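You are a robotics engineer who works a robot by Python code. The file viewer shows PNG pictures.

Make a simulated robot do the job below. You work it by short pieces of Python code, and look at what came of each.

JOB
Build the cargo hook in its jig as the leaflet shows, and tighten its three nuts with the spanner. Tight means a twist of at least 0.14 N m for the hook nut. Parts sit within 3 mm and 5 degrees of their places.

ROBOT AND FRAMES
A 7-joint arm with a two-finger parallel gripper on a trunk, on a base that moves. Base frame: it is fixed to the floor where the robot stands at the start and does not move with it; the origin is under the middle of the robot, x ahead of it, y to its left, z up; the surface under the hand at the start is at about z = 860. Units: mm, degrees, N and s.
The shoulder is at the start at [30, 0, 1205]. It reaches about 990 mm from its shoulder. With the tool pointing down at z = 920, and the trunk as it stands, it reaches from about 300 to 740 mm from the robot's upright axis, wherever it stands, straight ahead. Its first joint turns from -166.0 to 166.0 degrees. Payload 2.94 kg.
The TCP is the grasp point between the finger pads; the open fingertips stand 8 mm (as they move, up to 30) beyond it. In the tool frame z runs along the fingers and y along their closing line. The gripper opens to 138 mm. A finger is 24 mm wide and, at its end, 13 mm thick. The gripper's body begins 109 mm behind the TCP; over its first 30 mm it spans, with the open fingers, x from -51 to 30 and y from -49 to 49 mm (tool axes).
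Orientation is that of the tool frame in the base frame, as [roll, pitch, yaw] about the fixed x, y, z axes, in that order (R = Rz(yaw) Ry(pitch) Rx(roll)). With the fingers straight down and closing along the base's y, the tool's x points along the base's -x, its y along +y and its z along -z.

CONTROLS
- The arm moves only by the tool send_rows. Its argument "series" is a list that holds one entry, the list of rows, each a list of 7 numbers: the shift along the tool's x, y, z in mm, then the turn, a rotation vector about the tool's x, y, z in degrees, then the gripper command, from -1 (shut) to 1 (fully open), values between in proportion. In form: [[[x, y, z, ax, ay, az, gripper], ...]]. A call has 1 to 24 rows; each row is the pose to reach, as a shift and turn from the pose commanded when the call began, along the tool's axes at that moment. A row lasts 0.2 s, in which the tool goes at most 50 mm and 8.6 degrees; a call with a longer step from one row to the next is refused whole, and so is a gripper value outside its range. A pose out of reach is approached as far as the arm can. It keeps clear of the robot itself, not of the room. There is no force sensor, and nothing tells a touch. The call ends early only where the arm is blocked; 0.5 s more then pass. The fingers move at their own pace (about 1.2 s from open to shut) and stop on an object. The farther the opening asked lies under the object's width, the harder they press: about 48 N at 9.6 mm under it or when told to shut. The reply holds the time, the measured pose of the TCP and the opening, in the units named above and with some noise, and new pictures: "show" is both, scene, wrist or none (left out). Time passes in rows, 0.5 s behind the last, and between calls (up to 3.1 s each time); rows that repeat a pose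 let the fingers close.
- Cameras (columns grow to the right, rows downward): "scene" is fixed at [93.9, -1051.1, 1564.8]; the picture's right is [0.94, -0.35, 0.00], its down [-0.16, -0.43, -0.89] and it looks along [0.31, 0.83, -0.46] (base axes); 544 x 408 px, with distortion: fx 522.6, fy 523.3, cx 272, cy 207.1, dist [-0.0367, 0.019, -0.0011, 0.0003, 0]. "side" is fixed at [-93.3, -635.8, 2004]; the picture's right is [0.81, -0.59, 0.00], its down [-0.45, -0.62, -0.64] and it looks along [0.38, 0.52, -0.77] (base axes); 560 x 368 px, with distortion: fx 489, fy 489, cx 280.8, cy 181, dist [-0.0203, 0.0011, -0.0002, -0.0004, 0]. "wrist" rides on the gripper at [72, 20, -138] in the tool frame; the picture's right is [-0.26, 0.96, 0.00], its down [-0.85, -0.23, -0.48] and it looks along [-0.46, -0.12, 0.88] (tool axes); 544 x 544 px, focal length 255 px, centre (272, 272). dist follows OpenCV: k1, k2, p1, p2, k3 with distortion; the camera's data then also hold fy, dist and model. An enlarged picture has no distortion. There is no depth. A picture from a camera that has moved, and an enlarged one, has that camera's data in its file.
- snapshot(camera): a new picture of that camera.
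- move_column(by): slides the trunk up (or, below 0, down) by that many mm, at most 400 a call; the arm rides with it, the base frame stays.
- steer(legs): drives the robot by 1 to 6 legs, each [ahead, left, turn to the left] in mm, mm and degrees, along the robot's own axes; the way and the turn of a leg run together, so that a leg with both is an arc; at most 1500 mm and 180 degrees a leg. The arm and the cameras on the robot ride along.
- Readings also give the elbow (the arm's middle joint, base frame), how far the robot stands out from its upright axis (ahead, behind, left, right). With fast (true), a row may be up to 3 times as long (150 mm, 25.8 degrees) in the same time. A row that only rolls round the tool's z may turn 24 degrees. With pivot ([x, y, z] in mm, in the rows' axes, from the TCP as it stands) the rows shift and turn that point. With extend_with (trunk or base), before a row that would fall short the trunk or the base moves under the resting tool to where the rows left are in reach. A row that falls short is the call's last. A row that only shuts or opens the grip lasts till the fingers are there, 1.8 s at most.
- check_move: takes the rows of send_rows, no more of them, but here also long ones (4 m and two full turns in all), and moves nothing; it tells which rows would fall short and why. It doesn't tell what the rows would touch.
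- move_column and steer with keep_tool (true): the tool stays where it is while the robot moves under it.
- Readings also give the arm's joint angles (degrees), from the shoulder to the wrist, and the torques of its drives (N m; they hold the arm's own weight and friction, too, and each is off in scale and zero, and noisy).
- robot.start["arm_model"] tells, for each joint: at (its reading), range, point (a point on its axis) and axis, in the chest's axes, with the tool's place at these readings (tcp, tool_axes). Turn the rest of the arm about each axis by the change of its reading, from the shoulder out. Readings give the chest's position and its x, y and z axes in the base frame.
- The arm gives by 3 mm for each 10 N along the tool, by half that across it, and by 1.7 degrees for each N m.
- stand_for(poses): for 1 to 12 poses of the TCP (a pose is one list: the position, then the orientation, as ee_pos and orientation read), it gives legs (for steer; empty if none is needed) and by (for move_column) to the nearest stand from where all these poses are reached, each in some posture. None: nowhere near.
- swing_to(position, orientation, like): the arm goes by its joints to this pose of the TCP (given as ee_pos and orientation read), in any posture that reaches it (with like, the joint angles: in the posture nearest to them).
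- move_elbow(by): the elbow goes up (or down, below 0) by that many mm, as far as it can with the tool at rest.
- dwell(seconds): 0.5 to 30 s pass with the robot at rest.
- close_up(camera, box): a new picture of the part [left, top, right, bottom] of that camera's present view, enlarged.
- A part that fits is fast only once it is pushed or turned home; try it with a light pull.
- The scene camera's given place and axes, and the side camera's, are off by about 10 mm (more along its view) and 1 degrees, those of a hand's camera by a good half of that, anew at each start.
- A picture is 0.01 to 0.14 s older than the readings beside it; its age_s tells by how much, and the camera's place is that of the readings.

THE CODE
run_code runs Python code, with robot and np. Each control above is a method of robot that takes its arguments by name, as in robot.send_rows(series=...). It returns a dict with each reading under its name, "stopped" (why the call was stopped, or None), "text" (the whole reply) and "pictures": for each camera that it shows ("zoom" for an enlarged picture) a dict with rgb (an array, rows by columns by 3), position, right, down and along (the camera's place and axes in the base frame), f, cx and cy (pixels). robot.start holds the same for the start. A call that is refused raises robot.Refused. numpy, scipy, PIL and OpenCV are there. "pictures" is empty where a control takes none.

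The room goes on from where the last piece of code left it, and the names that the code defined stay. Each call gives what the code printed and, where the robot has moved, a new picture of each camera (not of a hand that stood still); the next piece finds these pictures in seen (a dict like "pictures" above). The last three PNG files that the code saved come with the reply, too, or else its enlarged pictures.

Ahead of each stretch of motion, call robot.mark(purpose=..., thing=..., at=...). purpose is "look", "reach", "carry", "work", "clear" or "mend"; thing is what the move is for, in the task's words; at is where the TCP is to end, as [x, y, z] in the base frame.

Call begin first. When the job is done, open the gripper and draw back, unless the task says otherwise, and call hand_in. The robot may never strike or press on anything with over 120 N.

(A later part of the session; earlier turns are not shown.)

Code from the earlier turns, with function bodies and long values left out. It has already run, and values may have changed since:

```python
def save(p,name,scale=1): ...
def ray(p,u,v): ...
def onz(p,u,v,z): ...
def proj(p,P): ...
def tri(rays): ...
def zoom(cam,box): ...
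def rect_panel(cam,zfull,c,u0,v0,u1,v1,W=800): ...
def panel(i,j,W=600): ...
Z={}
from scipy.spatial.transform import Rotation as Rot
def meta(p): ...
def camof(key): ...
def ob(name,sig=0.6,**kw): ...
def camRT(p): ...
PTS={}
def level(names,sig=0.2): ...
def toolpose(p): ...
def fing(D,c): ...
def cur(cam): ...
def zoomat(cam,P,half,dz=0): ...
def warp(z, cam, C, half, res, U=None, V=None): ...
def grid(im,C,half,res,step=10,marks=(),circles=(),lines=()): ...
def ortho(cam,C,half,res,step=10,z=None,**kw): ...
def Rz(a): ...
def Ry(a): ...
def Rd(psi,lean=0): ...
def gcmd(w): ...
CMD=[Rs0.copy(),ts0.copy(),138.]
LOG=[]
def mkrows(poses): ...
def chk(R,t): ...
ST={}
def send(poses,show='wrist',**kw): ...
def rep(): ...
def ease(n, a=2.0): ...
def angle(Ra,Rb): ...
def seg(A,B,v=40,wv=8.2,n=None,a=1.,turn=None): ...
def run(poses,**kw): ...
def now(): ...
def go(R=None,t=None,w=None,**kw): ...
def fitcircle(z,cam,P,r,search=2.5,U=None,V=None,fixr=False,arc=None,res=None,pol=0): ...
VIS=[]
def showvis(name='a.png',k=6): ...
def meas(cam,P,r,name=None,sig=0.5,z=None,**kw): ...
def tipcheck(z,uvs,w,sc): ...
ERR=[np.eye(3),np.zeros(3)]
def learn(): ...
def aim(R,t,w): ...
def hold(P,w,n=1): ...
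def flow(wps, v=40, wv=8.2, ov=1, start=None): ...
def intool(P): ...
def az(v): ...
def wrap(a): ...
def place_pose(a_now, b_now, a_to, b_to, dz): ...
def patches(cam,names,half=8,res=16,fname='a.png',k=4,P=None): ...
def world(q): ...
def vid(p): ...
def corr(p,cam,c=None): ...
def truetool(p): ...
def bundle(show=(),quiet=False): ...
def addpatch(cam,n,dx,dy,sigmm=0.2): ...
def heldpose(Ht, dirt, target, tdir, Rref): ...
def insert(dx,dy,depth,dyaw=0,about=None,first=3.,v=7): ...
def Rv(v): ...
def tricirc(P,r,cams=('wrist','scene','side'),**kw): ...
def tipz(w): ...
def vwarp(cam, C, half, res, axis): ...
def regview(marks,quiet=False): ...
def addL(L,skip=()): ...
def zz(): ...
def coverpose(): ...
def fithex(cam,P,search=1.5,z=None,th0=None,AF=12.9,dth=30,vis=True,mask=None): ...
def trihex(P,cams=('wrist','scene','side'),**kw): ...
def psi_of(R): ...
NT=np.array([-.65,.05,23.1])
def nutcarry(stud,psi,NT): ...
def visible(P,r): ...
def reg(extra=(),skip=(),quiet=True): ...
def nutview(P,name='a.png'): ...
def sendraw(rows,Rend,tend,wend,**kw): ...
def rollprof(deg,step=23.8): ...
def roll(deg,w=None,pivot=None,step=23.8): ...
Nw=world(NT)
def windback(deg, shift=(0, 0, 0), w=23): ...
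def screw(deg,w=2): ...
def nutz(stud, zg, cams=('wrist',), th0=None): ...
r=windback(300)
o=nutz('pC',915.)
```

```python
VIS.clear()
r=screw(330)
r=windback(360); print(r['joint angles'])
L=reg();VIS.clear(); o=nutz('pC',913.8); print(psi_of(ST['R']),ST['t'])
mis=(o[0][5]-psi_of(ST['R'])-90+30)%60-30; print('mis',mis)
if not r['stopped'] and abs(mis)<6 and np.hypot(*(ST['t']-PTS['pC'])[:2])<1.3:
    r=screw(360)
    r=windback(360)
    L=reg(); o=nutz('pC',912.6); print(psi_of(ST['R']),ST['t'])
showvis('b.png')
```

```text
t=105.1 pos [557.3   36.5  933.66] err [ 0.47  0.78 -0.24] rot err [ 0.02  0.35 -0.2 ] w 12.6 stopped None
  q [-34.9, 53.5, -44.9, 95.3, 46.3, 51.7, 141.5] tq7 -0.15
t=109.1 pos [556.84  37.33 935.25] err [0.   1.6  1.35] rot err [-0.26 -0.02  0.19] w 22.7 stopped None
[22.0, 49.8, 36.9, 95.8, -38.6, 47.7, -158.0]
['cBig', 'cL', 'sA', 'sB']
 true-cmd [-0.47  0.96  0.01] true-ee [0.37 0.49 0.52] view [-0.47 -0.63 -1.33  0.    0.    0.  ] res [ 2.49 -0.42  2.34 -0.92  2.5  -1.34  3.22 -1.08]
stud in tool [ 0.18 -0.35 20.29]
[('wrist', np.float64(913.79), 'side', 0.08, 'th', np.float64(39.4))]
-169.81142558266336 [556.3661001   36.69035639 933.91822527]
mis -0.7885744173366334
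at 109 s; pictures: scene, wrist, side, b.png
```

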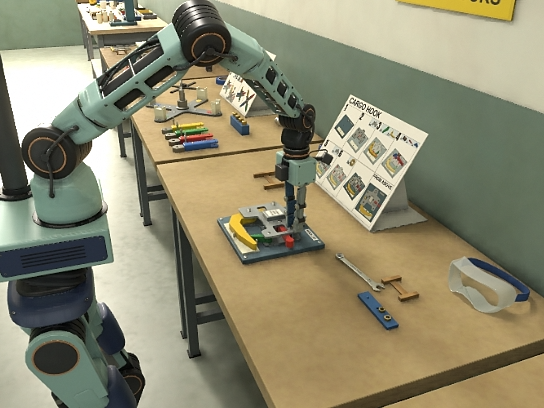

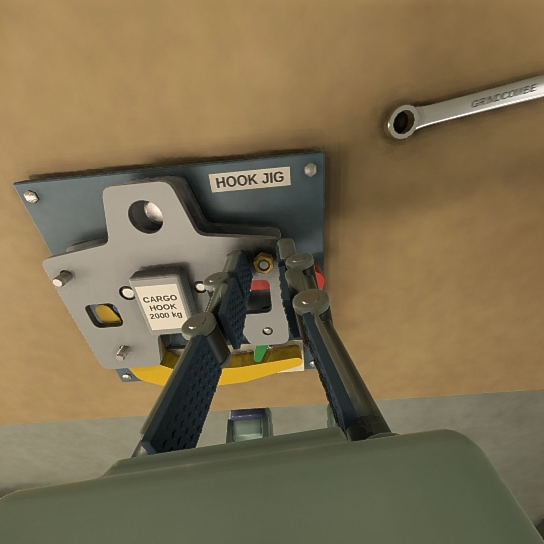

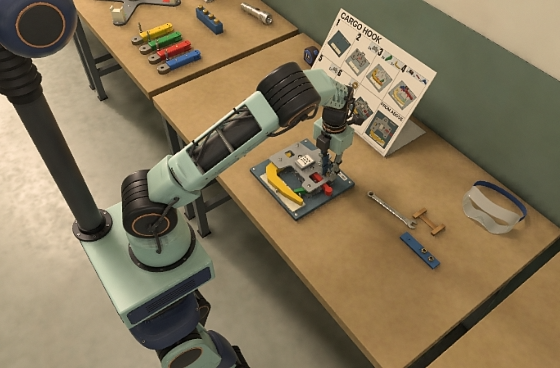

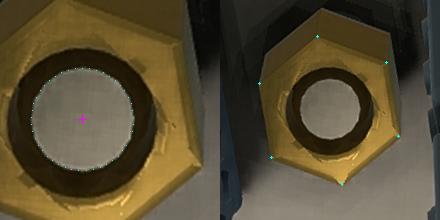

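```python
print(ST['pic']['position'],cur('wrist')['position'],seen['wrist']['position'])
def fresh():
    p=cur('wrist'); ST['pic']=p; ST['R'],ST['t']=toolpose(p)
fresh()
L=reg();VIS.clear(); o=nutz('pC',913.8); print(psi_of(ST['R']),ST['t'],PTS['pC']);VIS.clear()
```

```text
[ 631.2   31.  1073.3] [ 631.2   31.  1073.4] [ 631.2   31.  1073.4]
['cBig', 'cL', 'sA', 'sB']
 true-cmd [-0.27  0.29 -0.08] true-ee [ 0.57 -0.18  0.42] view [-0.3  -1.45 -1.51 -0.    0.03 -0.09] res [ 0.08  0.01 -0.11 -0.01  0.05  0.03 -0.01 -0.04]
stud in tool [ 0.28  0.56 20.2 ]
[('wrist', np.float64(913.85), 'side', 0.06, 'th', np.float64(39.2))]
-169.99894536913146 [556.56761187  36.02110776 933.8241858 ] [557.03919756  35.36350512 913.62899976]
at 109 s; pictures: 893_zoom.png, 895_zoom.png, 897_zoom.png
```

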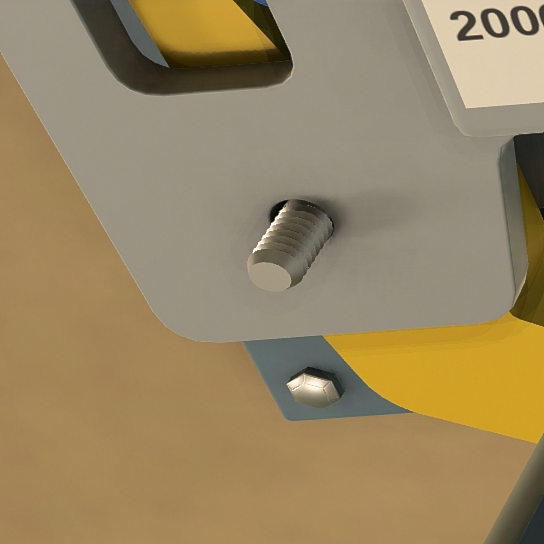

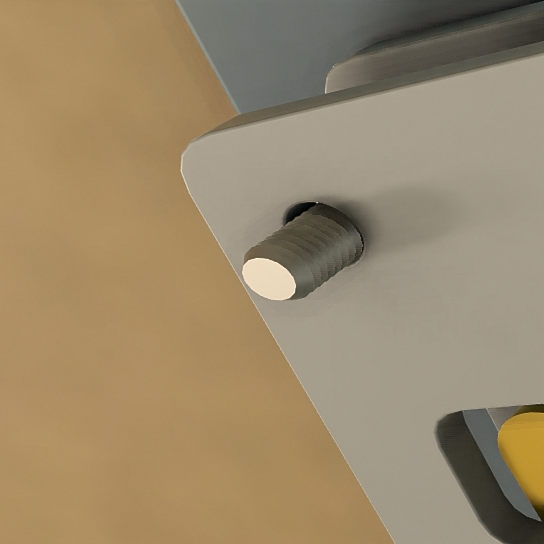

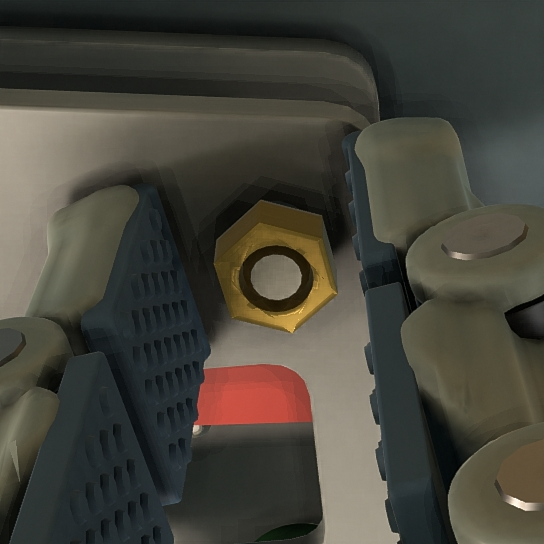

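```python
_reg=reg
def reg(**kw):
    fresh(); return _reg(**kw)
def screw(deg,w=2,shift=None):
    sh=np.zeros(3) if shift is None else np.array(shift,float); s=[float(x) for x in CMD[0].T@sh]
    rows=([[*s,0,0,0,gcmd(18.5)]] if shift is not None else [])+[[*s,0,0,0,gcmd(w)]]+[[*s,0,0,float(a),gcmd(w)] for a in rollprof(deg)]
    r=sendraw(rows,CMD[0]@Rz(deg),CMD[1]+sh,w); rep(); print('  q',r['joint angles'],'tq7',r['joint torques'][6]); return r
def look(stud,zg,**kw):
    L=reg(**kw);VIS.clear(); o=nutz(stud,zg); mis=(o[0][5]-psi_of(ST['R'])-90+30)%60-30
    off=PTS[stud]-ST['t']; print('  mis %.1f'%mis,'off',off[:2].round(2),'tips z %.1f'%(ST['t'][2]-28.3)); return o[0][1],mis,off
r=screw(360,shift=[.3,-.4,1.])
r=windback(360)
zn,mis,off=look('pC',912.6)
if not r['stopped'] and abs(mis)<6 and np.hypot(*off[:2])<1.3:
    r=screw(360)
    r=windback(300)
    zn,mis,off=look('pC',911.3)
showvis('b.png');nutview(np.r_[PTS['pC'][:2],zn])
```

```text
t=113.5 pos [556.89  35.74 934.49] err [-0.24  0.41 -0.42] rot err [-0.02  0.45 -0.39] w 13.0 stopped None
  q [-34.8, 53.5, -44.8, 95.2, 46.1, 51.8, 141.7] tq7 -0.16
t=117.6 pos [559.53  36.02 935.84] err [2.4  0.69 0.94] rot err [-0.16  0.28  0.22] w 23.4 stopped None
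['cBig', 'cL', 'sA', 'sB']
 true-cmd [0.81 0.83 0.6 ] true-ee [ 0.45 -0.54 -0.89] view [-1.58  0.14 -0.34 -0.06  0.07 -0.25] res [ 0.06  0.05 -0.11 -0.05 -0.01  0.03  0.05 -0.03]
stud in tool [-1.08  0.61 21.89]
[('wrist', np.float64(912.56), 'side', 0.05, 'th', np.float64(39.5))]
  mis -0.5 off [-0.91 -0.8 ] tips z 907.2
t=122.0 pos [557.74  35.77 935.13] err [0.61 0.44 0.23] rot err [0.26 0.15 0.12] w 12.8 stopped None
  q [-35.0, 53.5, -45.2, 95.3, 46.7, 52.0, 140.7] tq7 -0.16
t=125.6 pos [559.2   36.56 936.1 ] err [2.06 1.23 1.2 ] rot err [ 0.03 -0.06  0.41] w 23.2 stopped None
['knob', 'cK', 'sA']
 true-cmd [0.55 0.63 1.79] true-ee [-0.21 -0.74  0.29] view [-1.51 -0.6   0.59 -0.14  0.04 -0.59] res [-0.02 -0.04  0.16  0.09 -0.07 -0.04]
stud in tool [-0.17  0.63 23.06]
[('wrist', np.float64(911.74), 'side', 0.29, 'th', np.float64(38.8))]
  mis -1.0 off [-0.65 -0.59] tips z 908.4
at 126 s; pictures: scene, wrist, side, b.png, a.png
```

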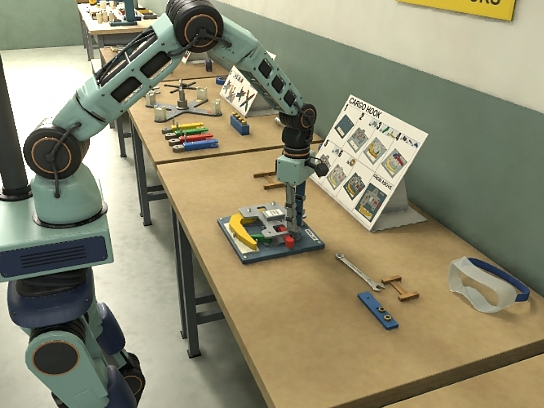

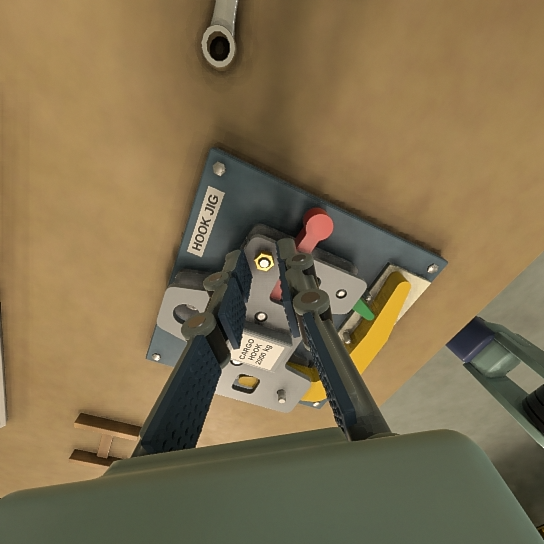

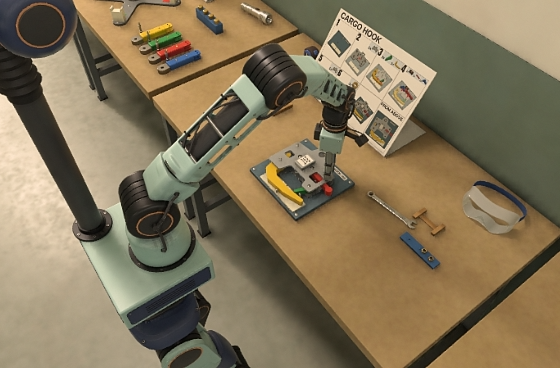

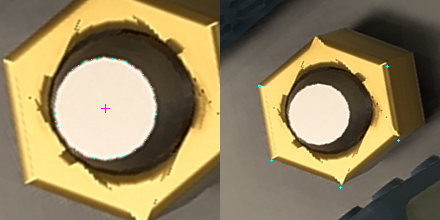

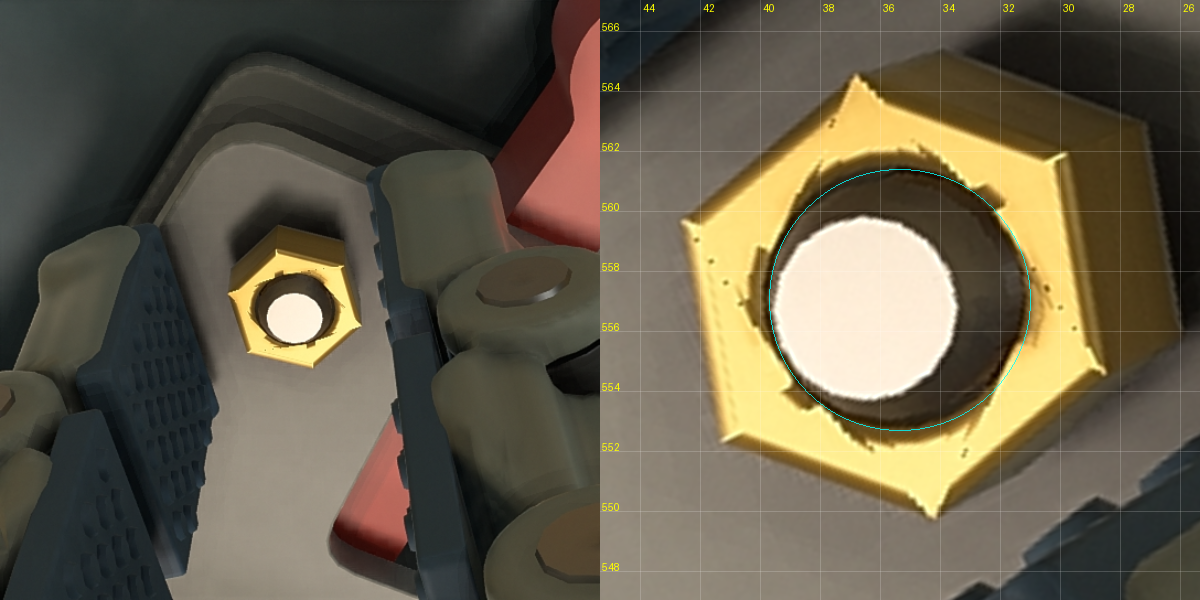

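```python
p=corr(ST['pic'],'wrist');o=p['position'];a=np.array([561.75,30.1,911.74]);b=np.array([562.9,27.2,911.74])
a2=o+(a-o)*(911.31-o[2])/(a[2]-o[2]); k=np.linalg.norm((a2-o)[:2])/np.linalg.norm((b-o)[:2]); print('nut height',911.31-(o[2]+k*(b[2]-o[2])))
r=screw(270,shift=[-.5,-.5,-1.5])
robot.mark(purpose='clear',thing='first nut',at=[float(x) for x in CMD[1]+[0,0,30]])
r=run(hold(now(),24))
zn,mis,off=look('pC',910.4)
o=nutz('pC',910.4,cams=('scene','side'))
showvis('b.png');nutview(np.r_[PTS['pC'][:2],zn])
save(vwarp('scene',[557.04,35.36,908],[10,14],30,[-.92,.39,0]),'c.png')
```

```text
nut height 7.1361101611066715
t=129.4 pos [557.84  36.51 933.62] err [1.2  1.68 0.22] rot err [ 0.13  0.08 -0.14] w 13.2 stopped None
  q [-31.1, 50.7, -38.9, 95.5, 40.5, 48.8, 114.9] tq7 -0.08
t=130.2 pos [556.47  34.66 934.78] err [-0.17 -0.17  1.38] rot err [0.07 0.1  0.04] w 24.0 stopped None
['cBig', 'cR', 'cL', 'sA', 'sB']
 true-cmd [ 0.55 -0.42  1.4 ] true-ee [ 1.38  0.01 -0.4 ] view [ 0.72 -0.25  0.02  0.01  0.04 -0.32] res [ 0.08  0.02  0.03 -0.02 -0.15 -0.08 -0.01  0.03  0.04  0.02]
stud in tool [ 0.39 -0.82 21.18]
[('wrist', np.float64(910.6), 'side', 0.05, 'th', np.float64(10.0))]
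  mis 0.3 off [-0.14  0.95] tips z 906.5
[('scene', np.float64(910.37), 'side', 0.04, 'th', np.float64(6.8)), ('side', np.float64(910.64), 'side', 0.09, 'th', np.float64(9.4))]
at 130 s; pictures: scene, wrist, side, b.png, a.png, c.png
```

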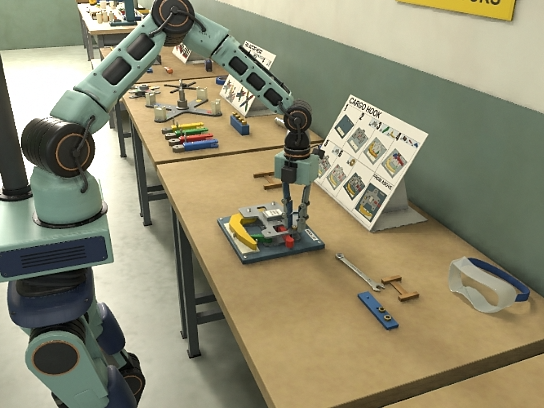

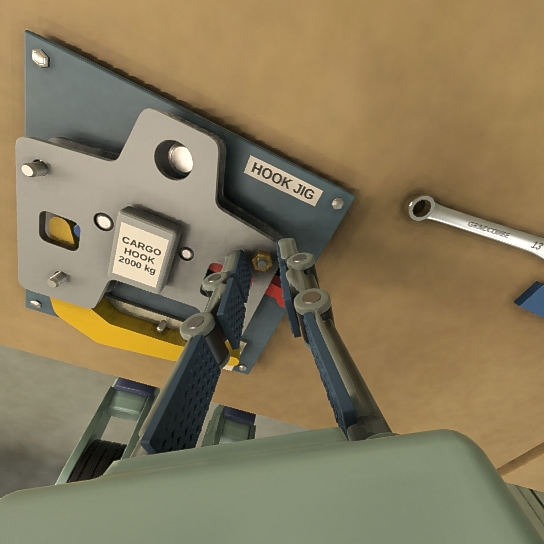

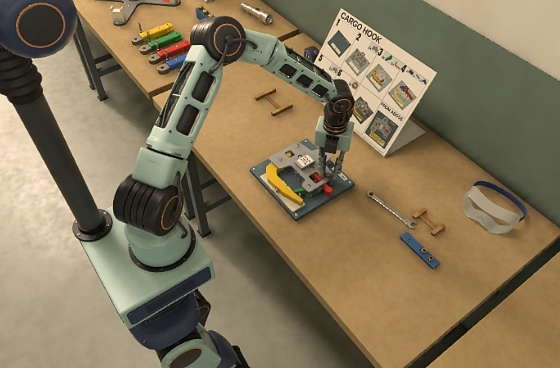

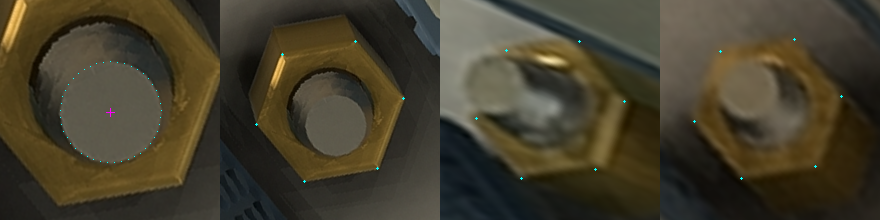

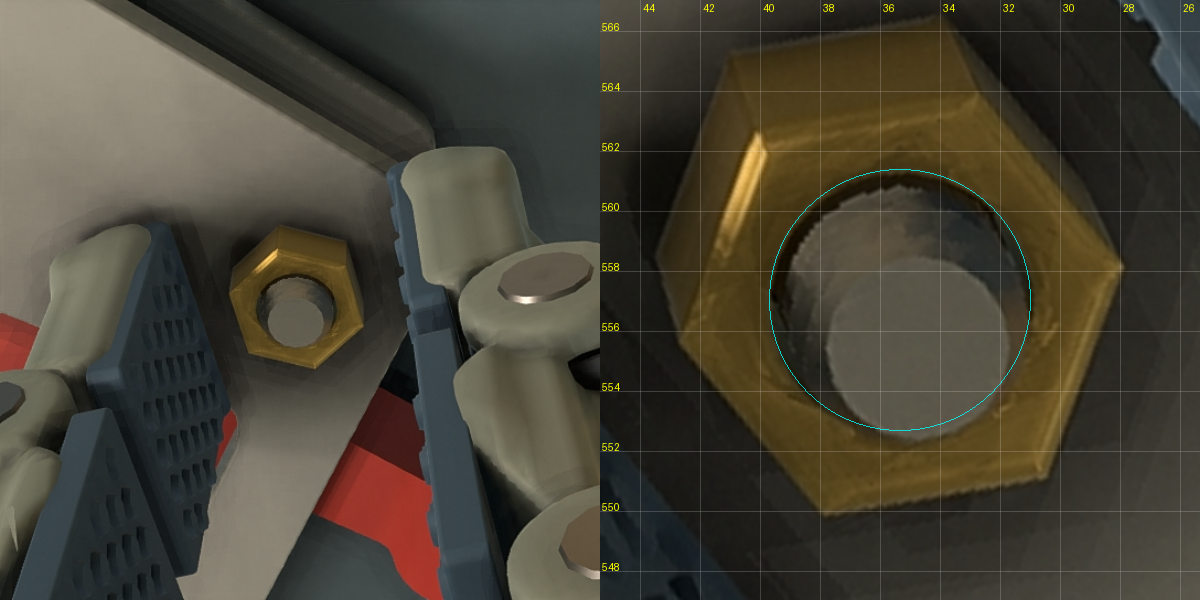

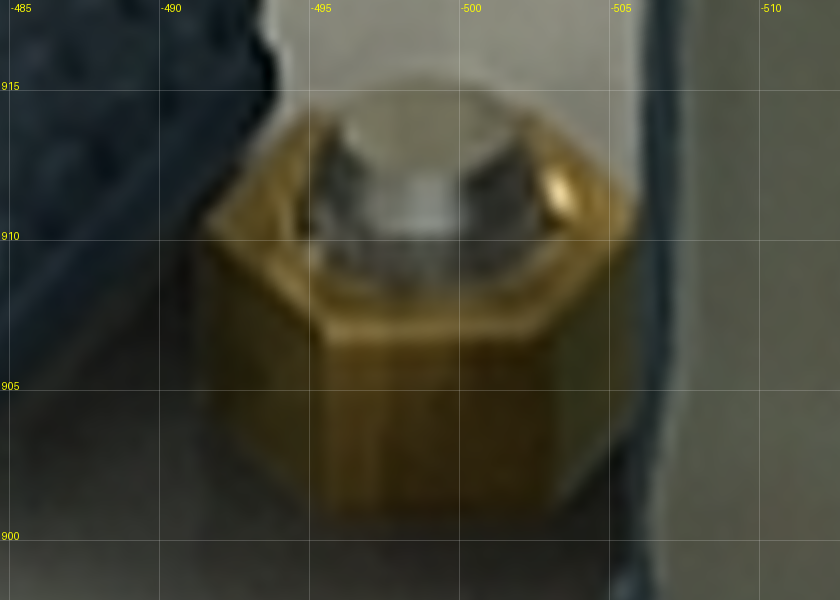

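```python
VIS.clear()
def tonut(n,psi):
    Gn=np.r_[PTS[n][:2],PTS[n][2]-6.5+1.3+28.1]
    ERR[1]=np.array([0,.2,1.])
    H=aim(Rd(psi),Gn+[0,0,22],24)
    ps=flow([(CMD[0],CMD[1]+[0,0,30],24,dict(v=16)),(H[0],H[1]+[0,0,34],24,dict(ov=1,wv=8.3,turn=(psi-psi_of(CMD[0]))%360)),(H[0],H[1],24,dict(v=15,ov=1))],v=42)
    c=robot.check_move(series=[mkrows(ps[:24])])['text'];print(len(ps),c)
    assert 'every row' in c
    robot.mark(purpose='reach',thing={'nut2':'second nut','nut3':'third nut'}[n],at=[float(x) for x in Gn])
    return run(ps)
r=tonut('nut2',-66.15); print(r['joint angles'])
fresh();L=regview([('nut2',4.35,dict(search=3)),('nut3',4.35,dict(search=3))])
N2,th=fithex('wrist',PTS['nut2'],search=.5);print(N2,th,intool(N2),psi_of(ST['R']),ST['t'])
showvis('b.png')
```

```text
13 every row is in reach
t=133.3 pos [ 619.35 -299.29  918.4 ] err [-1.55  0.54  1.79] rot err [0.13 0.18 0.12] w 24.0 stopped None
[16.7, 67.1, -23.3, 54.2, 24.3, 62.9, 28.2]
  nut2 [-2.27  0.01] r 4.36;  nut3 [-2.17 -0.01] r 4.24;
 true-cmd [1.01 0.81 1.08] true-ee [ 1.91 -0.23  0.39] view [ 2.56  0.27 -0.71  0.   -0.04 -0.01] res [ 0.07  0.01 -0.02 -0.01]
[ 620.85890225 -299.54947667  872.70932306] 23.94738960303806 [-0.19031135 -1.11536203 44.97978458] -66.04044614497126 [ 621.91220048 -299.02795838  917.68798304]
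at 133 s; pictures: scene, wrist, side, b.png
```

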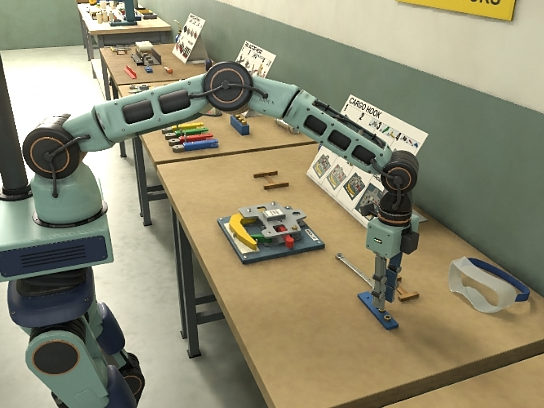

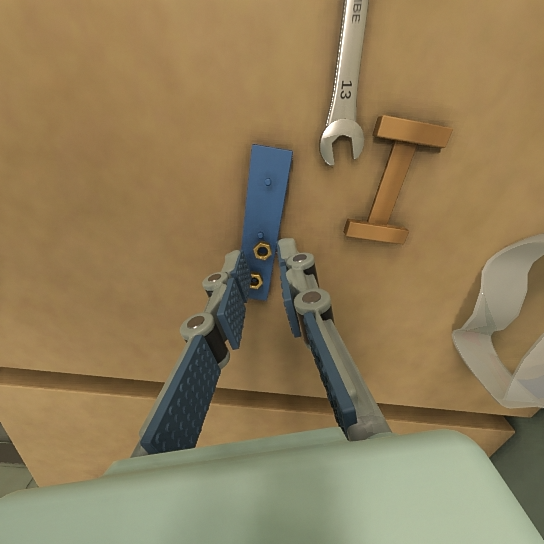

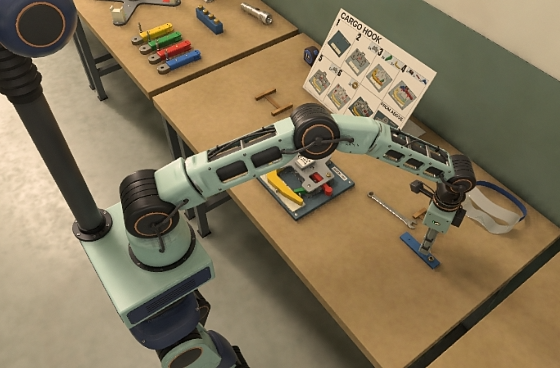

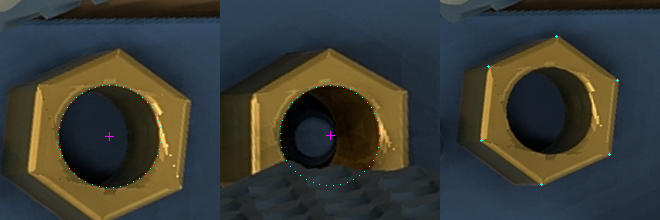

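```python
Z['sp1']=zoomat('wrist',[658,-212,864],25);Z['sp1b']=zoomat('wrist',[652,-175,864],55)
save(grid(warp(Z['sp1'],'wrist',[660,-215,865],22,20),[660,-215,865],22,20,2),'c.png')
def gripnut(N,th,lm):
    dpsi=(th+90-psi_of(ST['R'])+30)%60-30
    d=N-ST['t']; dz=N[2]-6.5+1.3+28.1-ST['t'][2]; print(d,dpsi,dz)
    G=(Rz(dpsi)@CMD[0],CMD[1]+[d[0],d[1],dz],21)
    r=run(seg(now(),G,v=11)+hold(G,2))
    fresh();L=regview(lm)
    c1=meas('wrist',N,4.35,search=2,fixr=True,arc=np.array([-150,130])+psi_of(ST['R'])-90+0);print(intool(c1),ST['t'])
    return intool(c1)
NT=gripnut(N2,th,[]);showvis('b.png');nutview(world(NT))
```

```text
[ -1.05329823  -0.52151829 -44.97865997] -0.012164251990668618 -22.078659973239837
t=134.9 pos [ 620.04 -300.85  896.37] err [ 0.19 -0.49  1.84] rot err [-0.05 -0.02  0.07] w 13.0 stopped None

 true-cmd [ 0.05 -0.24  1.44] true-ee [ 0.11 -0.2   0.17] view [-0.13  0.25 -0.4   0.    0.    0.  ] res []
wrist None [ 619.83 -300.45  872.71] r 4.35 shift [-1.03 -0.9 ]
[ 0.19241323 -0.00908951 23.26429527] [ 619.9059689  -300.59892133  895.97379087]
at 135 s; pictures: scene, wrist, side, c.png, b.png, a.png
```

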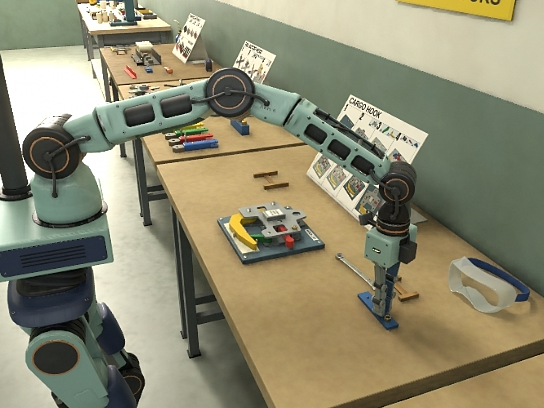

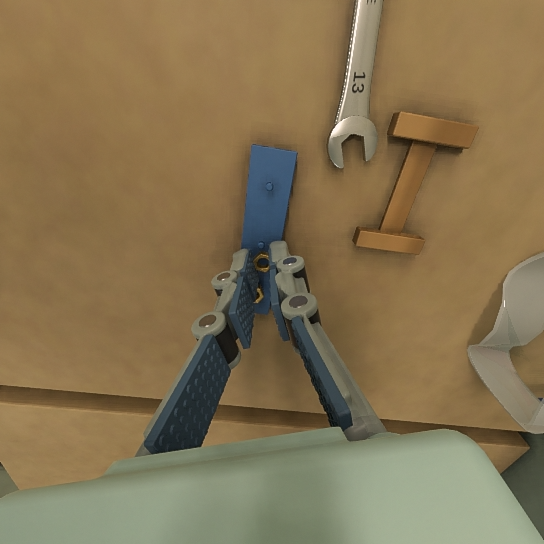

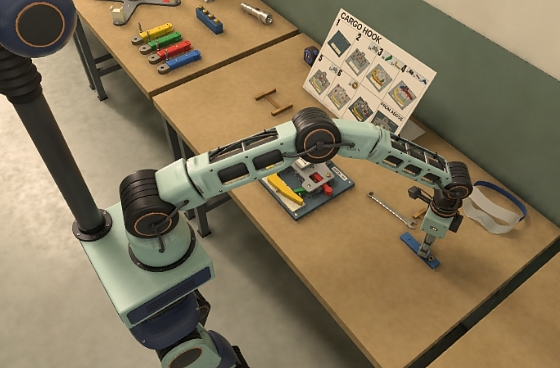

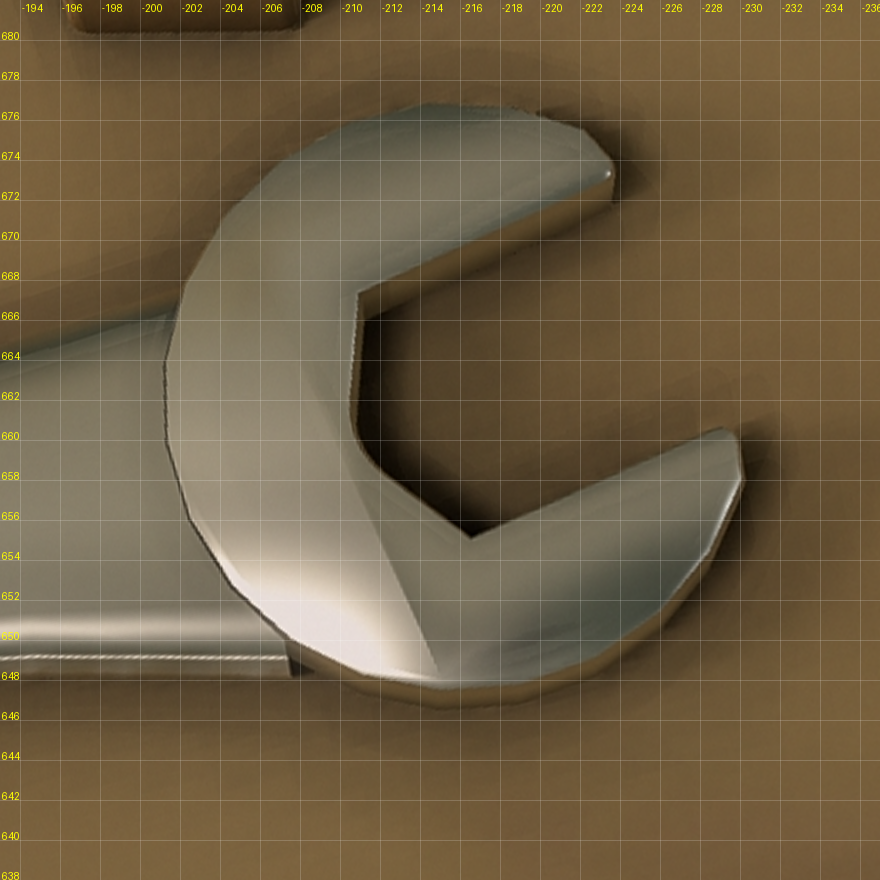

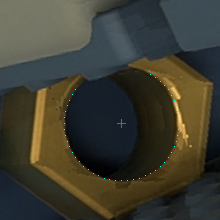

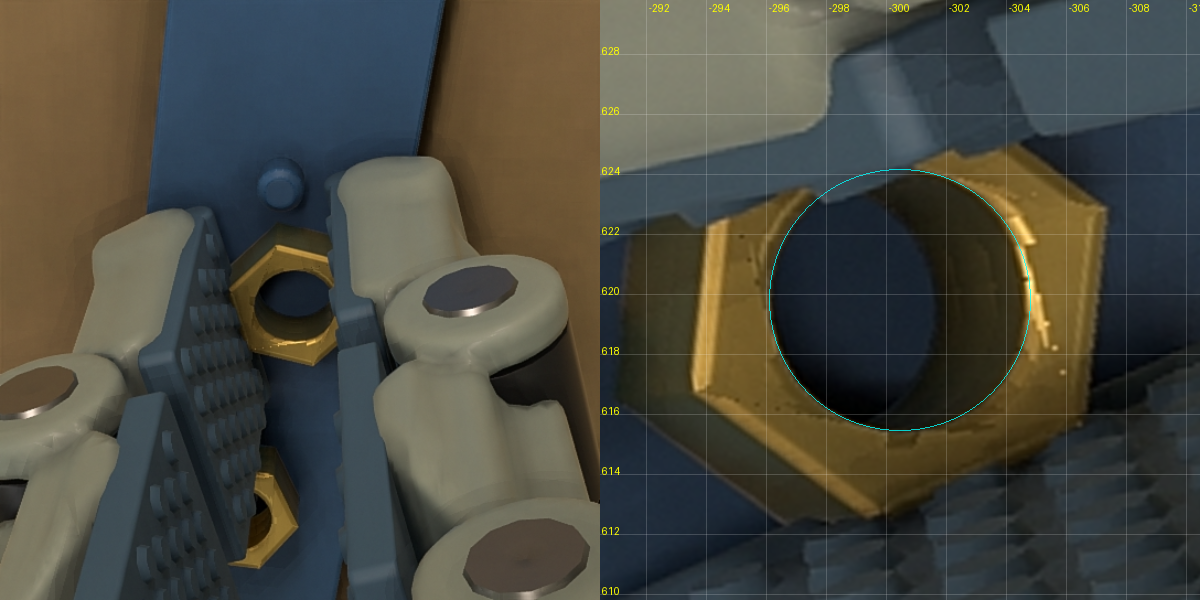

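```python
VIS.clear(); ERR[1]=np.array([.4,.3,1.3])
PTS['sC']=PTS['pC'].copy()
ps,tp=nutcarry('sB',45,NT)
robot.mark(purpose='carry',thing='second nut',at=[float(x) for x in tp-[0,0,8]])
r=run(ps); print(r['joint angles'])
L=reg(skip=('sB',),quiet=False); Nw=world(NT); print('nut',Nw,'to stud',PTS['sB']-Nw,'tilt',np.degrees(Rot.from_matrix(ST['R']@Rd(45).T).as_rotvec()))
showvis('b.png');C=PTS['sB']
save(np.hstack([ortho('wrist',C,10,30,2,circles=[(*C[:2],3.0)]),ortho('wrist',Nw,10,30,2,circles=[(*Nw[:2],4.35)])]),'a.png')
```

```text
19 every row is in reach
t=139.0 pos [556.48 186.19 946.96] err [1.68 1.19 0.89] rot err [0.14 0.11 0.16] w 13.0 stopped None
[-18.9, 45.7, 0.9, 88.2, -0.7, 46.2, -25.0]
['cBig', 'cK', 'cR', 'cL', 'sA']  cBig [0.51 0.53] r 11.40;  cK [1.21 0.26] r 4.54;  cR [0.73 0.25] r 5.58;  cL [0.41 0.  ] r 6.57;  sA [ 0.63 -0.34] r 2.97;
 true-cmd [0.57 1.68 1.56] true-ee [-0.03 -0.51  0.64] view [-1.11  0.49  0.67 -0.03  0.04 -0.28] res [-0.05 -0.09  0.   -0.03  0.03  0.07  0.01  0.1   0.02 -0.04]
nut [555.18066    186.59073053 924.37181205] to stud [ -0.11298538  -1.42511154 -10.76512145] tilt [ 0.1110712   0.14790265 -0.11757838]
at 139 s; pictures: scene, wrist, side, b.png, a.png
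```

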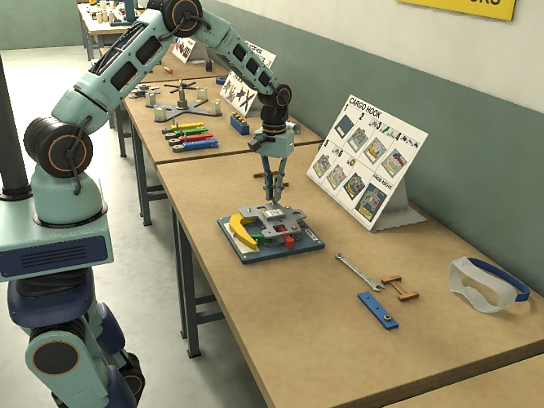

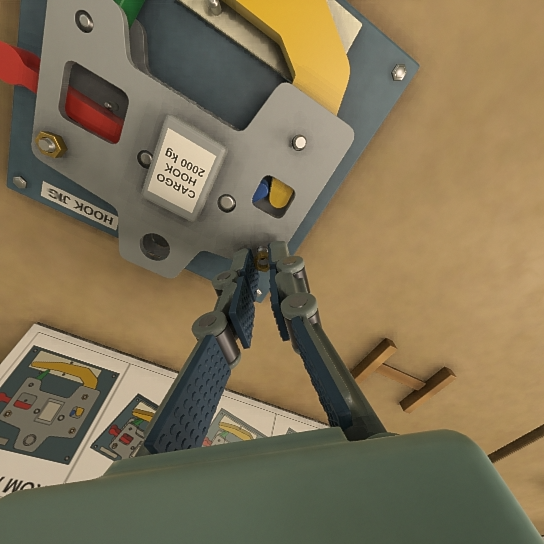

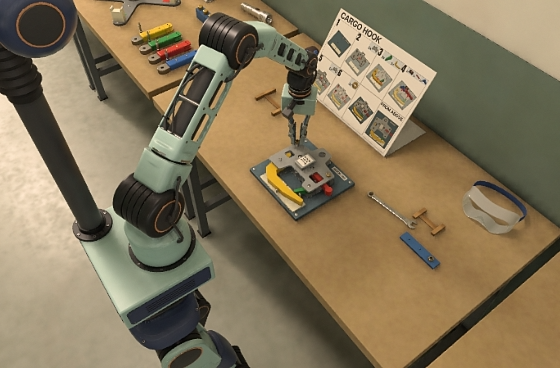

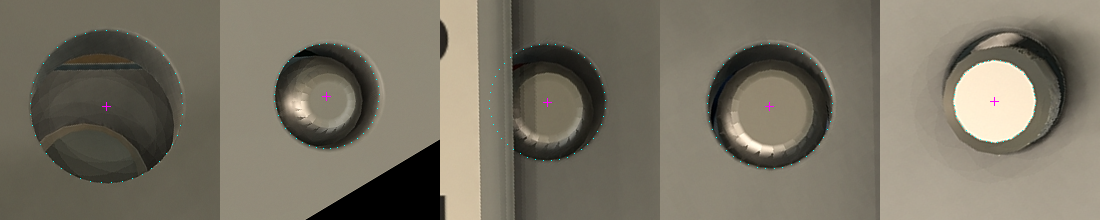

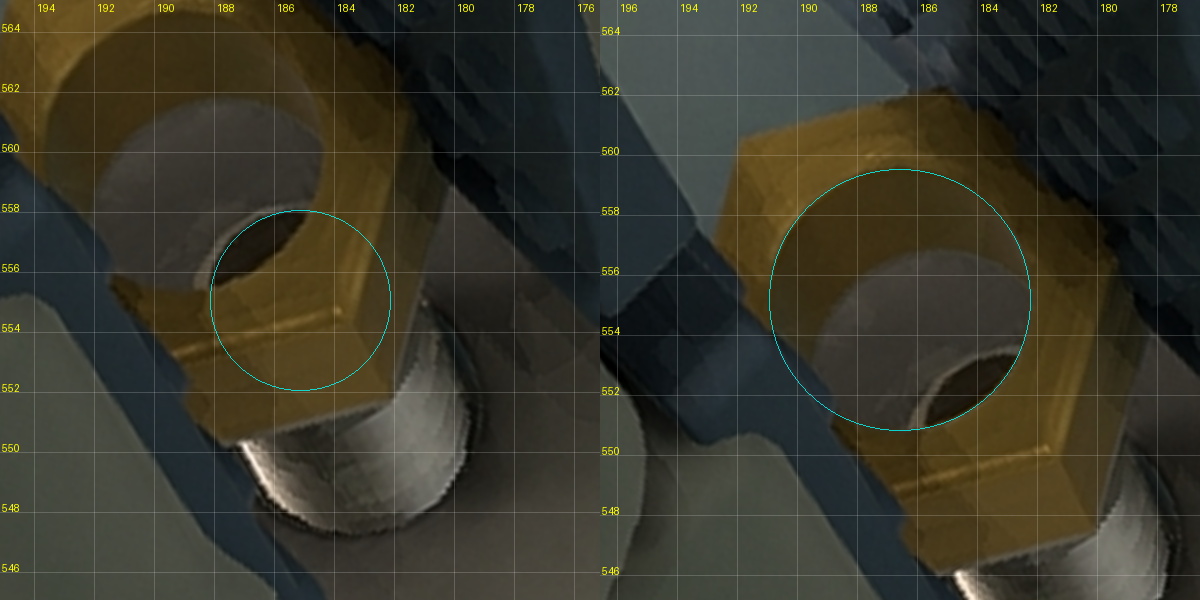

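```python
r=insert(-.1,-1.3,10.8,v=3,first=2)
L=reg(skip=('sB',)); Nw=world(NT); print('nut',Nw,'to stud',PTS['sB']-Nw);VIS.clear()
nutview(Nw)
```

```text
t=140.4 pos [554.88 186.31 938.28] err [0.18 2.6  3.  ] rot err [ 0.17 -0.06  0.02] w 13.0 stopped None
went down 9.36 of 10.8 dtq [ 0.95  3.18 -1.07  1.71 -0.2   0.12 -0.03]
['cBig', 'cR', 'cL', 'sA']
 true-cmd [0.59 1.62 4.2 ] true-ee [ 1.39 -0.47  0.37] view [ 0.41 -0.98  1.2  -0.02 -0.01  0.02] res [-0.06 -0.13  0.02  0.11 -0.06  0.12  0.06 -0.08]
nut [555.18377198 185.25160396 916.20787321] to stud [-0.11609736 -0.08598497 -2.60118261]
at 140 s; pictures: scene, wrist, side, a.png
```

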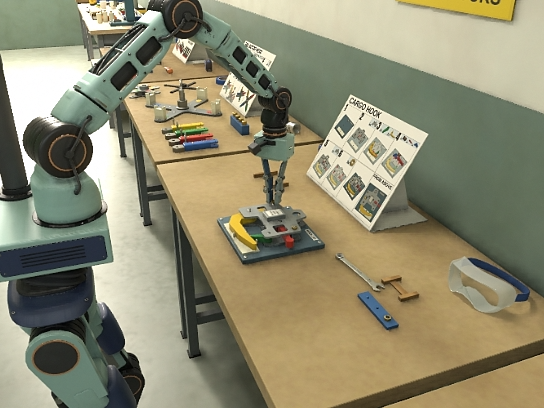

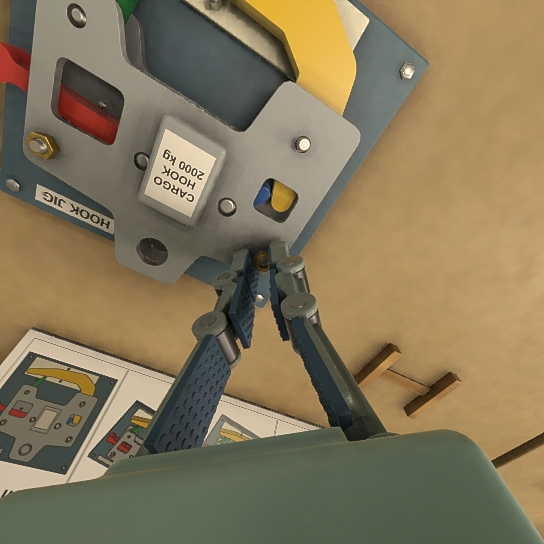

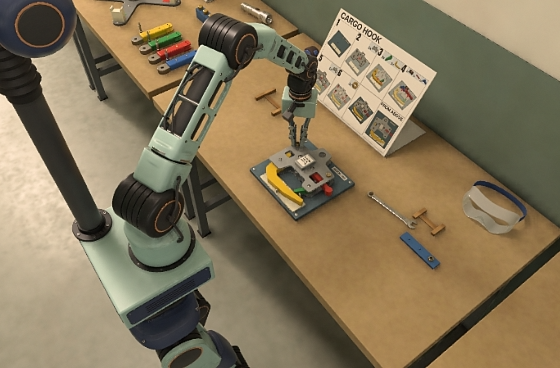

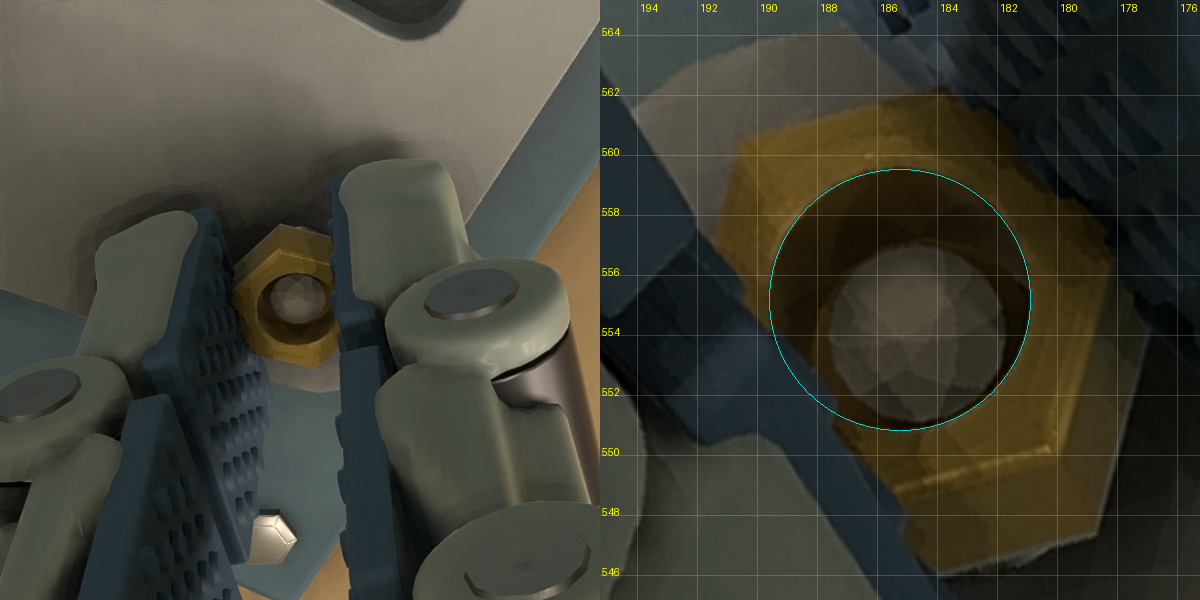

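```python
robot.mark(purpose='work',thing='second nut',at=[float(x) for x in CMD[1]-[0,0,2]])
r=roll(200); print(r['joint angles'])
r=windback(360); print(r['joint angles'])
zn,mis,off=look('sB',915.3,skip=('sB',))
showvis('b.png');nutview(np.r_[PTS['sB'][:2],zn])
```

```text
t=142.9 pos [554.46 185.75 938.82] err [-0.23  2.04  3.55] rot err [ 0.29 -0.09  0.2 ] w 13.0 stopped None
[-48.5, 55.8, -44.9, 88.8, 45.8, 54.9, 143.7]
t=147.0 pos [555.41 185.23 937.35] err [0.71 1.52 2.07] rot err [-0.04 -0.05 -0.03] w 22.9 stopped None
[4.9, 52.7, 36.6, 88.7, -37.5, 51.3, -159.9]
['cBig', 'knob', 'cK', 'cR']
 true-cmd [0.43 0.64 1.45] true-ee [1.03 0.45 0.02] view [-0.28 -0.88 -0.62  0.1   0.06 -0.02] res [ 0.06 -0.01 -0.07 -0.06  0.06  0.11 -0.04 -0.04]
stud in tool [ 0.22 -0.56 23.12]
[('wrist', np.float64(915.4), 'side', 0.03, 'th', np.float64(55.4))]
  mis 0.5 off [-0.06  0.82] tips z 908.4
at 147 s; pictures: scene, wrist, side, b.png, a.png
```

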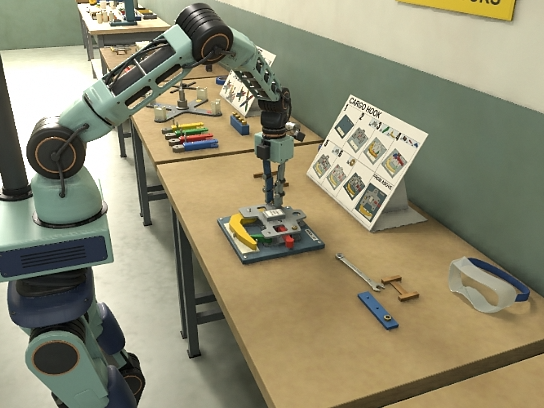

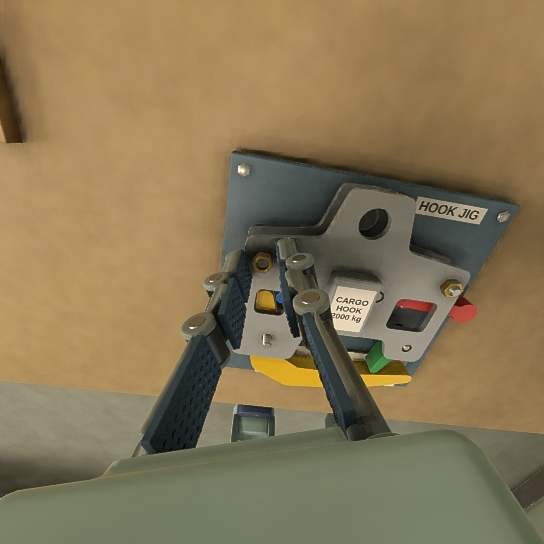

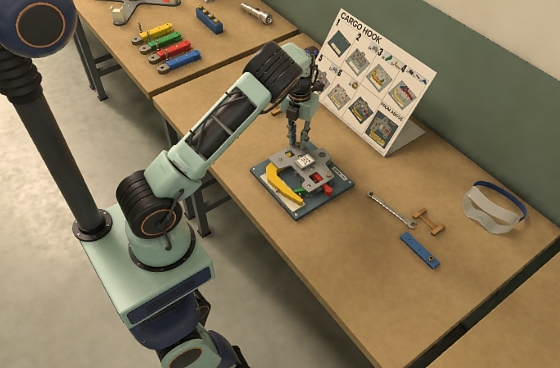

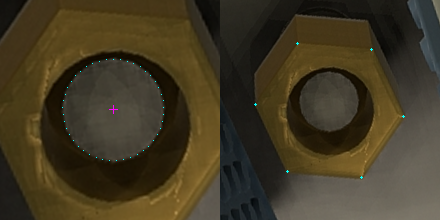

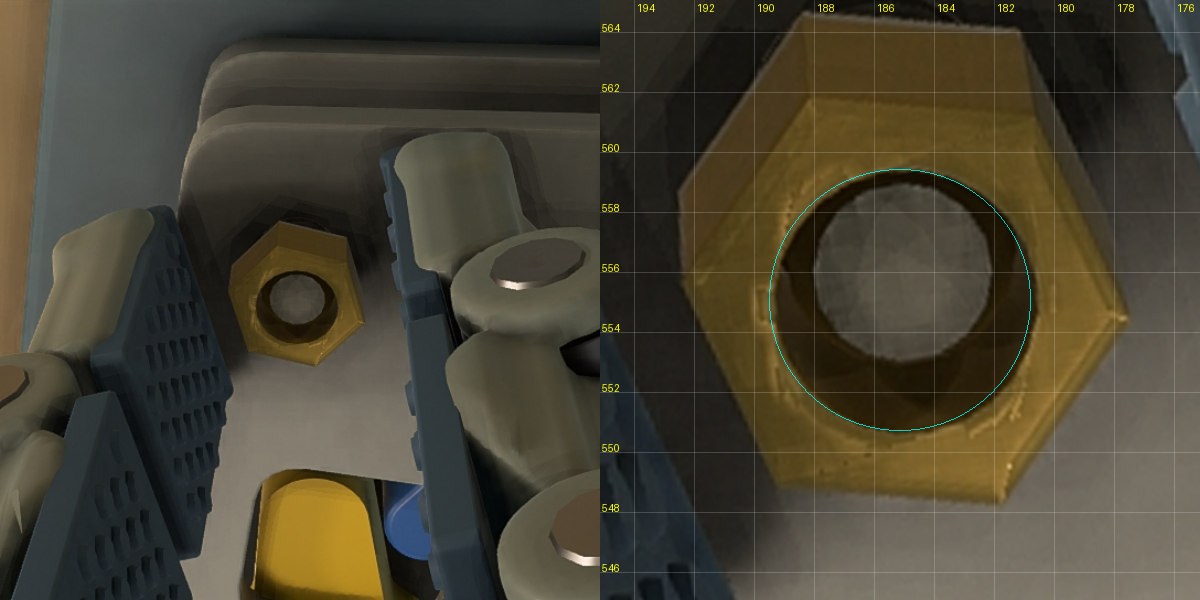

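```python
def rundown(stud,zn,off,n,skip):
    for i in range(n):
        tips=ST['t'][2]-28.3; want=max(zn-6.5-.6,906.6)
        sh=np.r_[off[:2]*.7,want-tips]
        r=screw(360,shift=sh if (np.hypot(*off[:2])>1. or abs(sh[2])>1.1) else None)
        if r['stopped']: return zn,off,False
        r=windback(360)
        z2,mis,off=look(stud,zn-1.25,skip=skip)
        if r['stopped'] or abs(mis)>6 or np.hypot(*off[:2])>2 or abs(z2-(zn-1.25))>.6: return z2,off,False
        zn=.5*(z2+zn-1.25)
    return zn,off,True
zn,off,ok=rundown('sB',zn,off,3,('sB',)); print(zn,ok)
showvis('b.png');nutview(np.r_[PTS['sB'][:2],zn])
```

```text
t=151.8 pos [554.82 185.54 935.17] err [ 0.13  1.83 -0.1 ] rot err [ 0.21  0.09 -0.26] w 12.7 stopped None
  q [-47.9, 55.9, -43.9, 88.6, 45.2, 54.4, 144.5] tq7 -0.06
t=155.9 pos [555.1  183.64 937.41] err [ 0.4  -0.07  2.14] rot err [ 0.01 -0.15  0.21] w 22.8 stopped None
['cBig', 'knob', 'cK', 'cR']
 true-cmd [-0.42  0.73  0.79] true-ee [ 0.87 -0.47 -0.34] view [-0.82  0.79 -1.35  0.27  0.1  -0.08] res [ 0.04 -0.02 -0.15 -0.06  0.1   0.13  0.01 -0.05]
stud in tool [ 0.89 -0.1  22.45]
[('wrist', np.float64(914.17), 'side', 0.02, 'th', np.float64(54.8))]
  mis -0.3 off [0.79 0.73] tips z 907.8
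t=160.2 pos [555.26 185.97 934.23] err [ 0.    1.75 -0.34] rot err [ 0.21  0.14 -0.04] w 12.8 stopped None
  q [-48.3, 56.4, -44.7, 88.6, 46.2, 54.7, 143.8] tq7 -0.12
t=164.2 pos [555.98 186.09 937.18] err [0.73 1.87 2.61] rot err [-0.05 -0.02  0.14] w 23.1 stopped None
['cBig', 'knob', 'cK', 'cR']
 true-cmd [0.64 0.68 1.69] true-ee [ 0.99  0.2  -0.03] view [-0.09 -1.19 -0.91  0.11  0.05 -0.47] res [ 0.03 -0.03 -0.09 -0.03 -0.    0.11  0.08 -0.05]
stud in tool [-0.76 -0.33 22.66]
[('wrist', np.float64(912.9), 'side', 0.03, 'th', np.float64(55.5))]
  mis 0.8 off [-0.82  0.26] tips z 908.0
t=168.8 pos [554.52 185.42 934.85] err [-0.16  1.02  1.65] rot err [ 0.27 -0.15 -0.13] w 13.2 stopped None
  q [-48.3, 56.3, -44.4, 89.0, 46.2, 54.1, 143.7] tq7 -0.15
t=172.8 pos [555.89 185.95 933.79] err [1.21 1.55 0.59] rot err [-0.19 -0.19  0.16] w 23.0 stopped None
['cBig', 'knob', 'cK', 'cR']
 true-cmd [1.09 1.19 1.42] true-ee [-0.13  0.19 -0.57] view [-0.12 -0.36  0.83  0.14  0.08 -1.17] res [ 0.07 -0.03 -0.11 -0.05  0.04  0.13  0.   -0.03]
stud in tool [-0.96  0.27 21.02]
[('wrist', np.float64(911.55), 'side', 0.05, 'th', np.float64(55.2))]
  mis 1.2 off [-0.7  -0.43] tips z 906.3
911.6025 True
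at 173 s; pictures: scene, wrist, side, b.png, a.png
```

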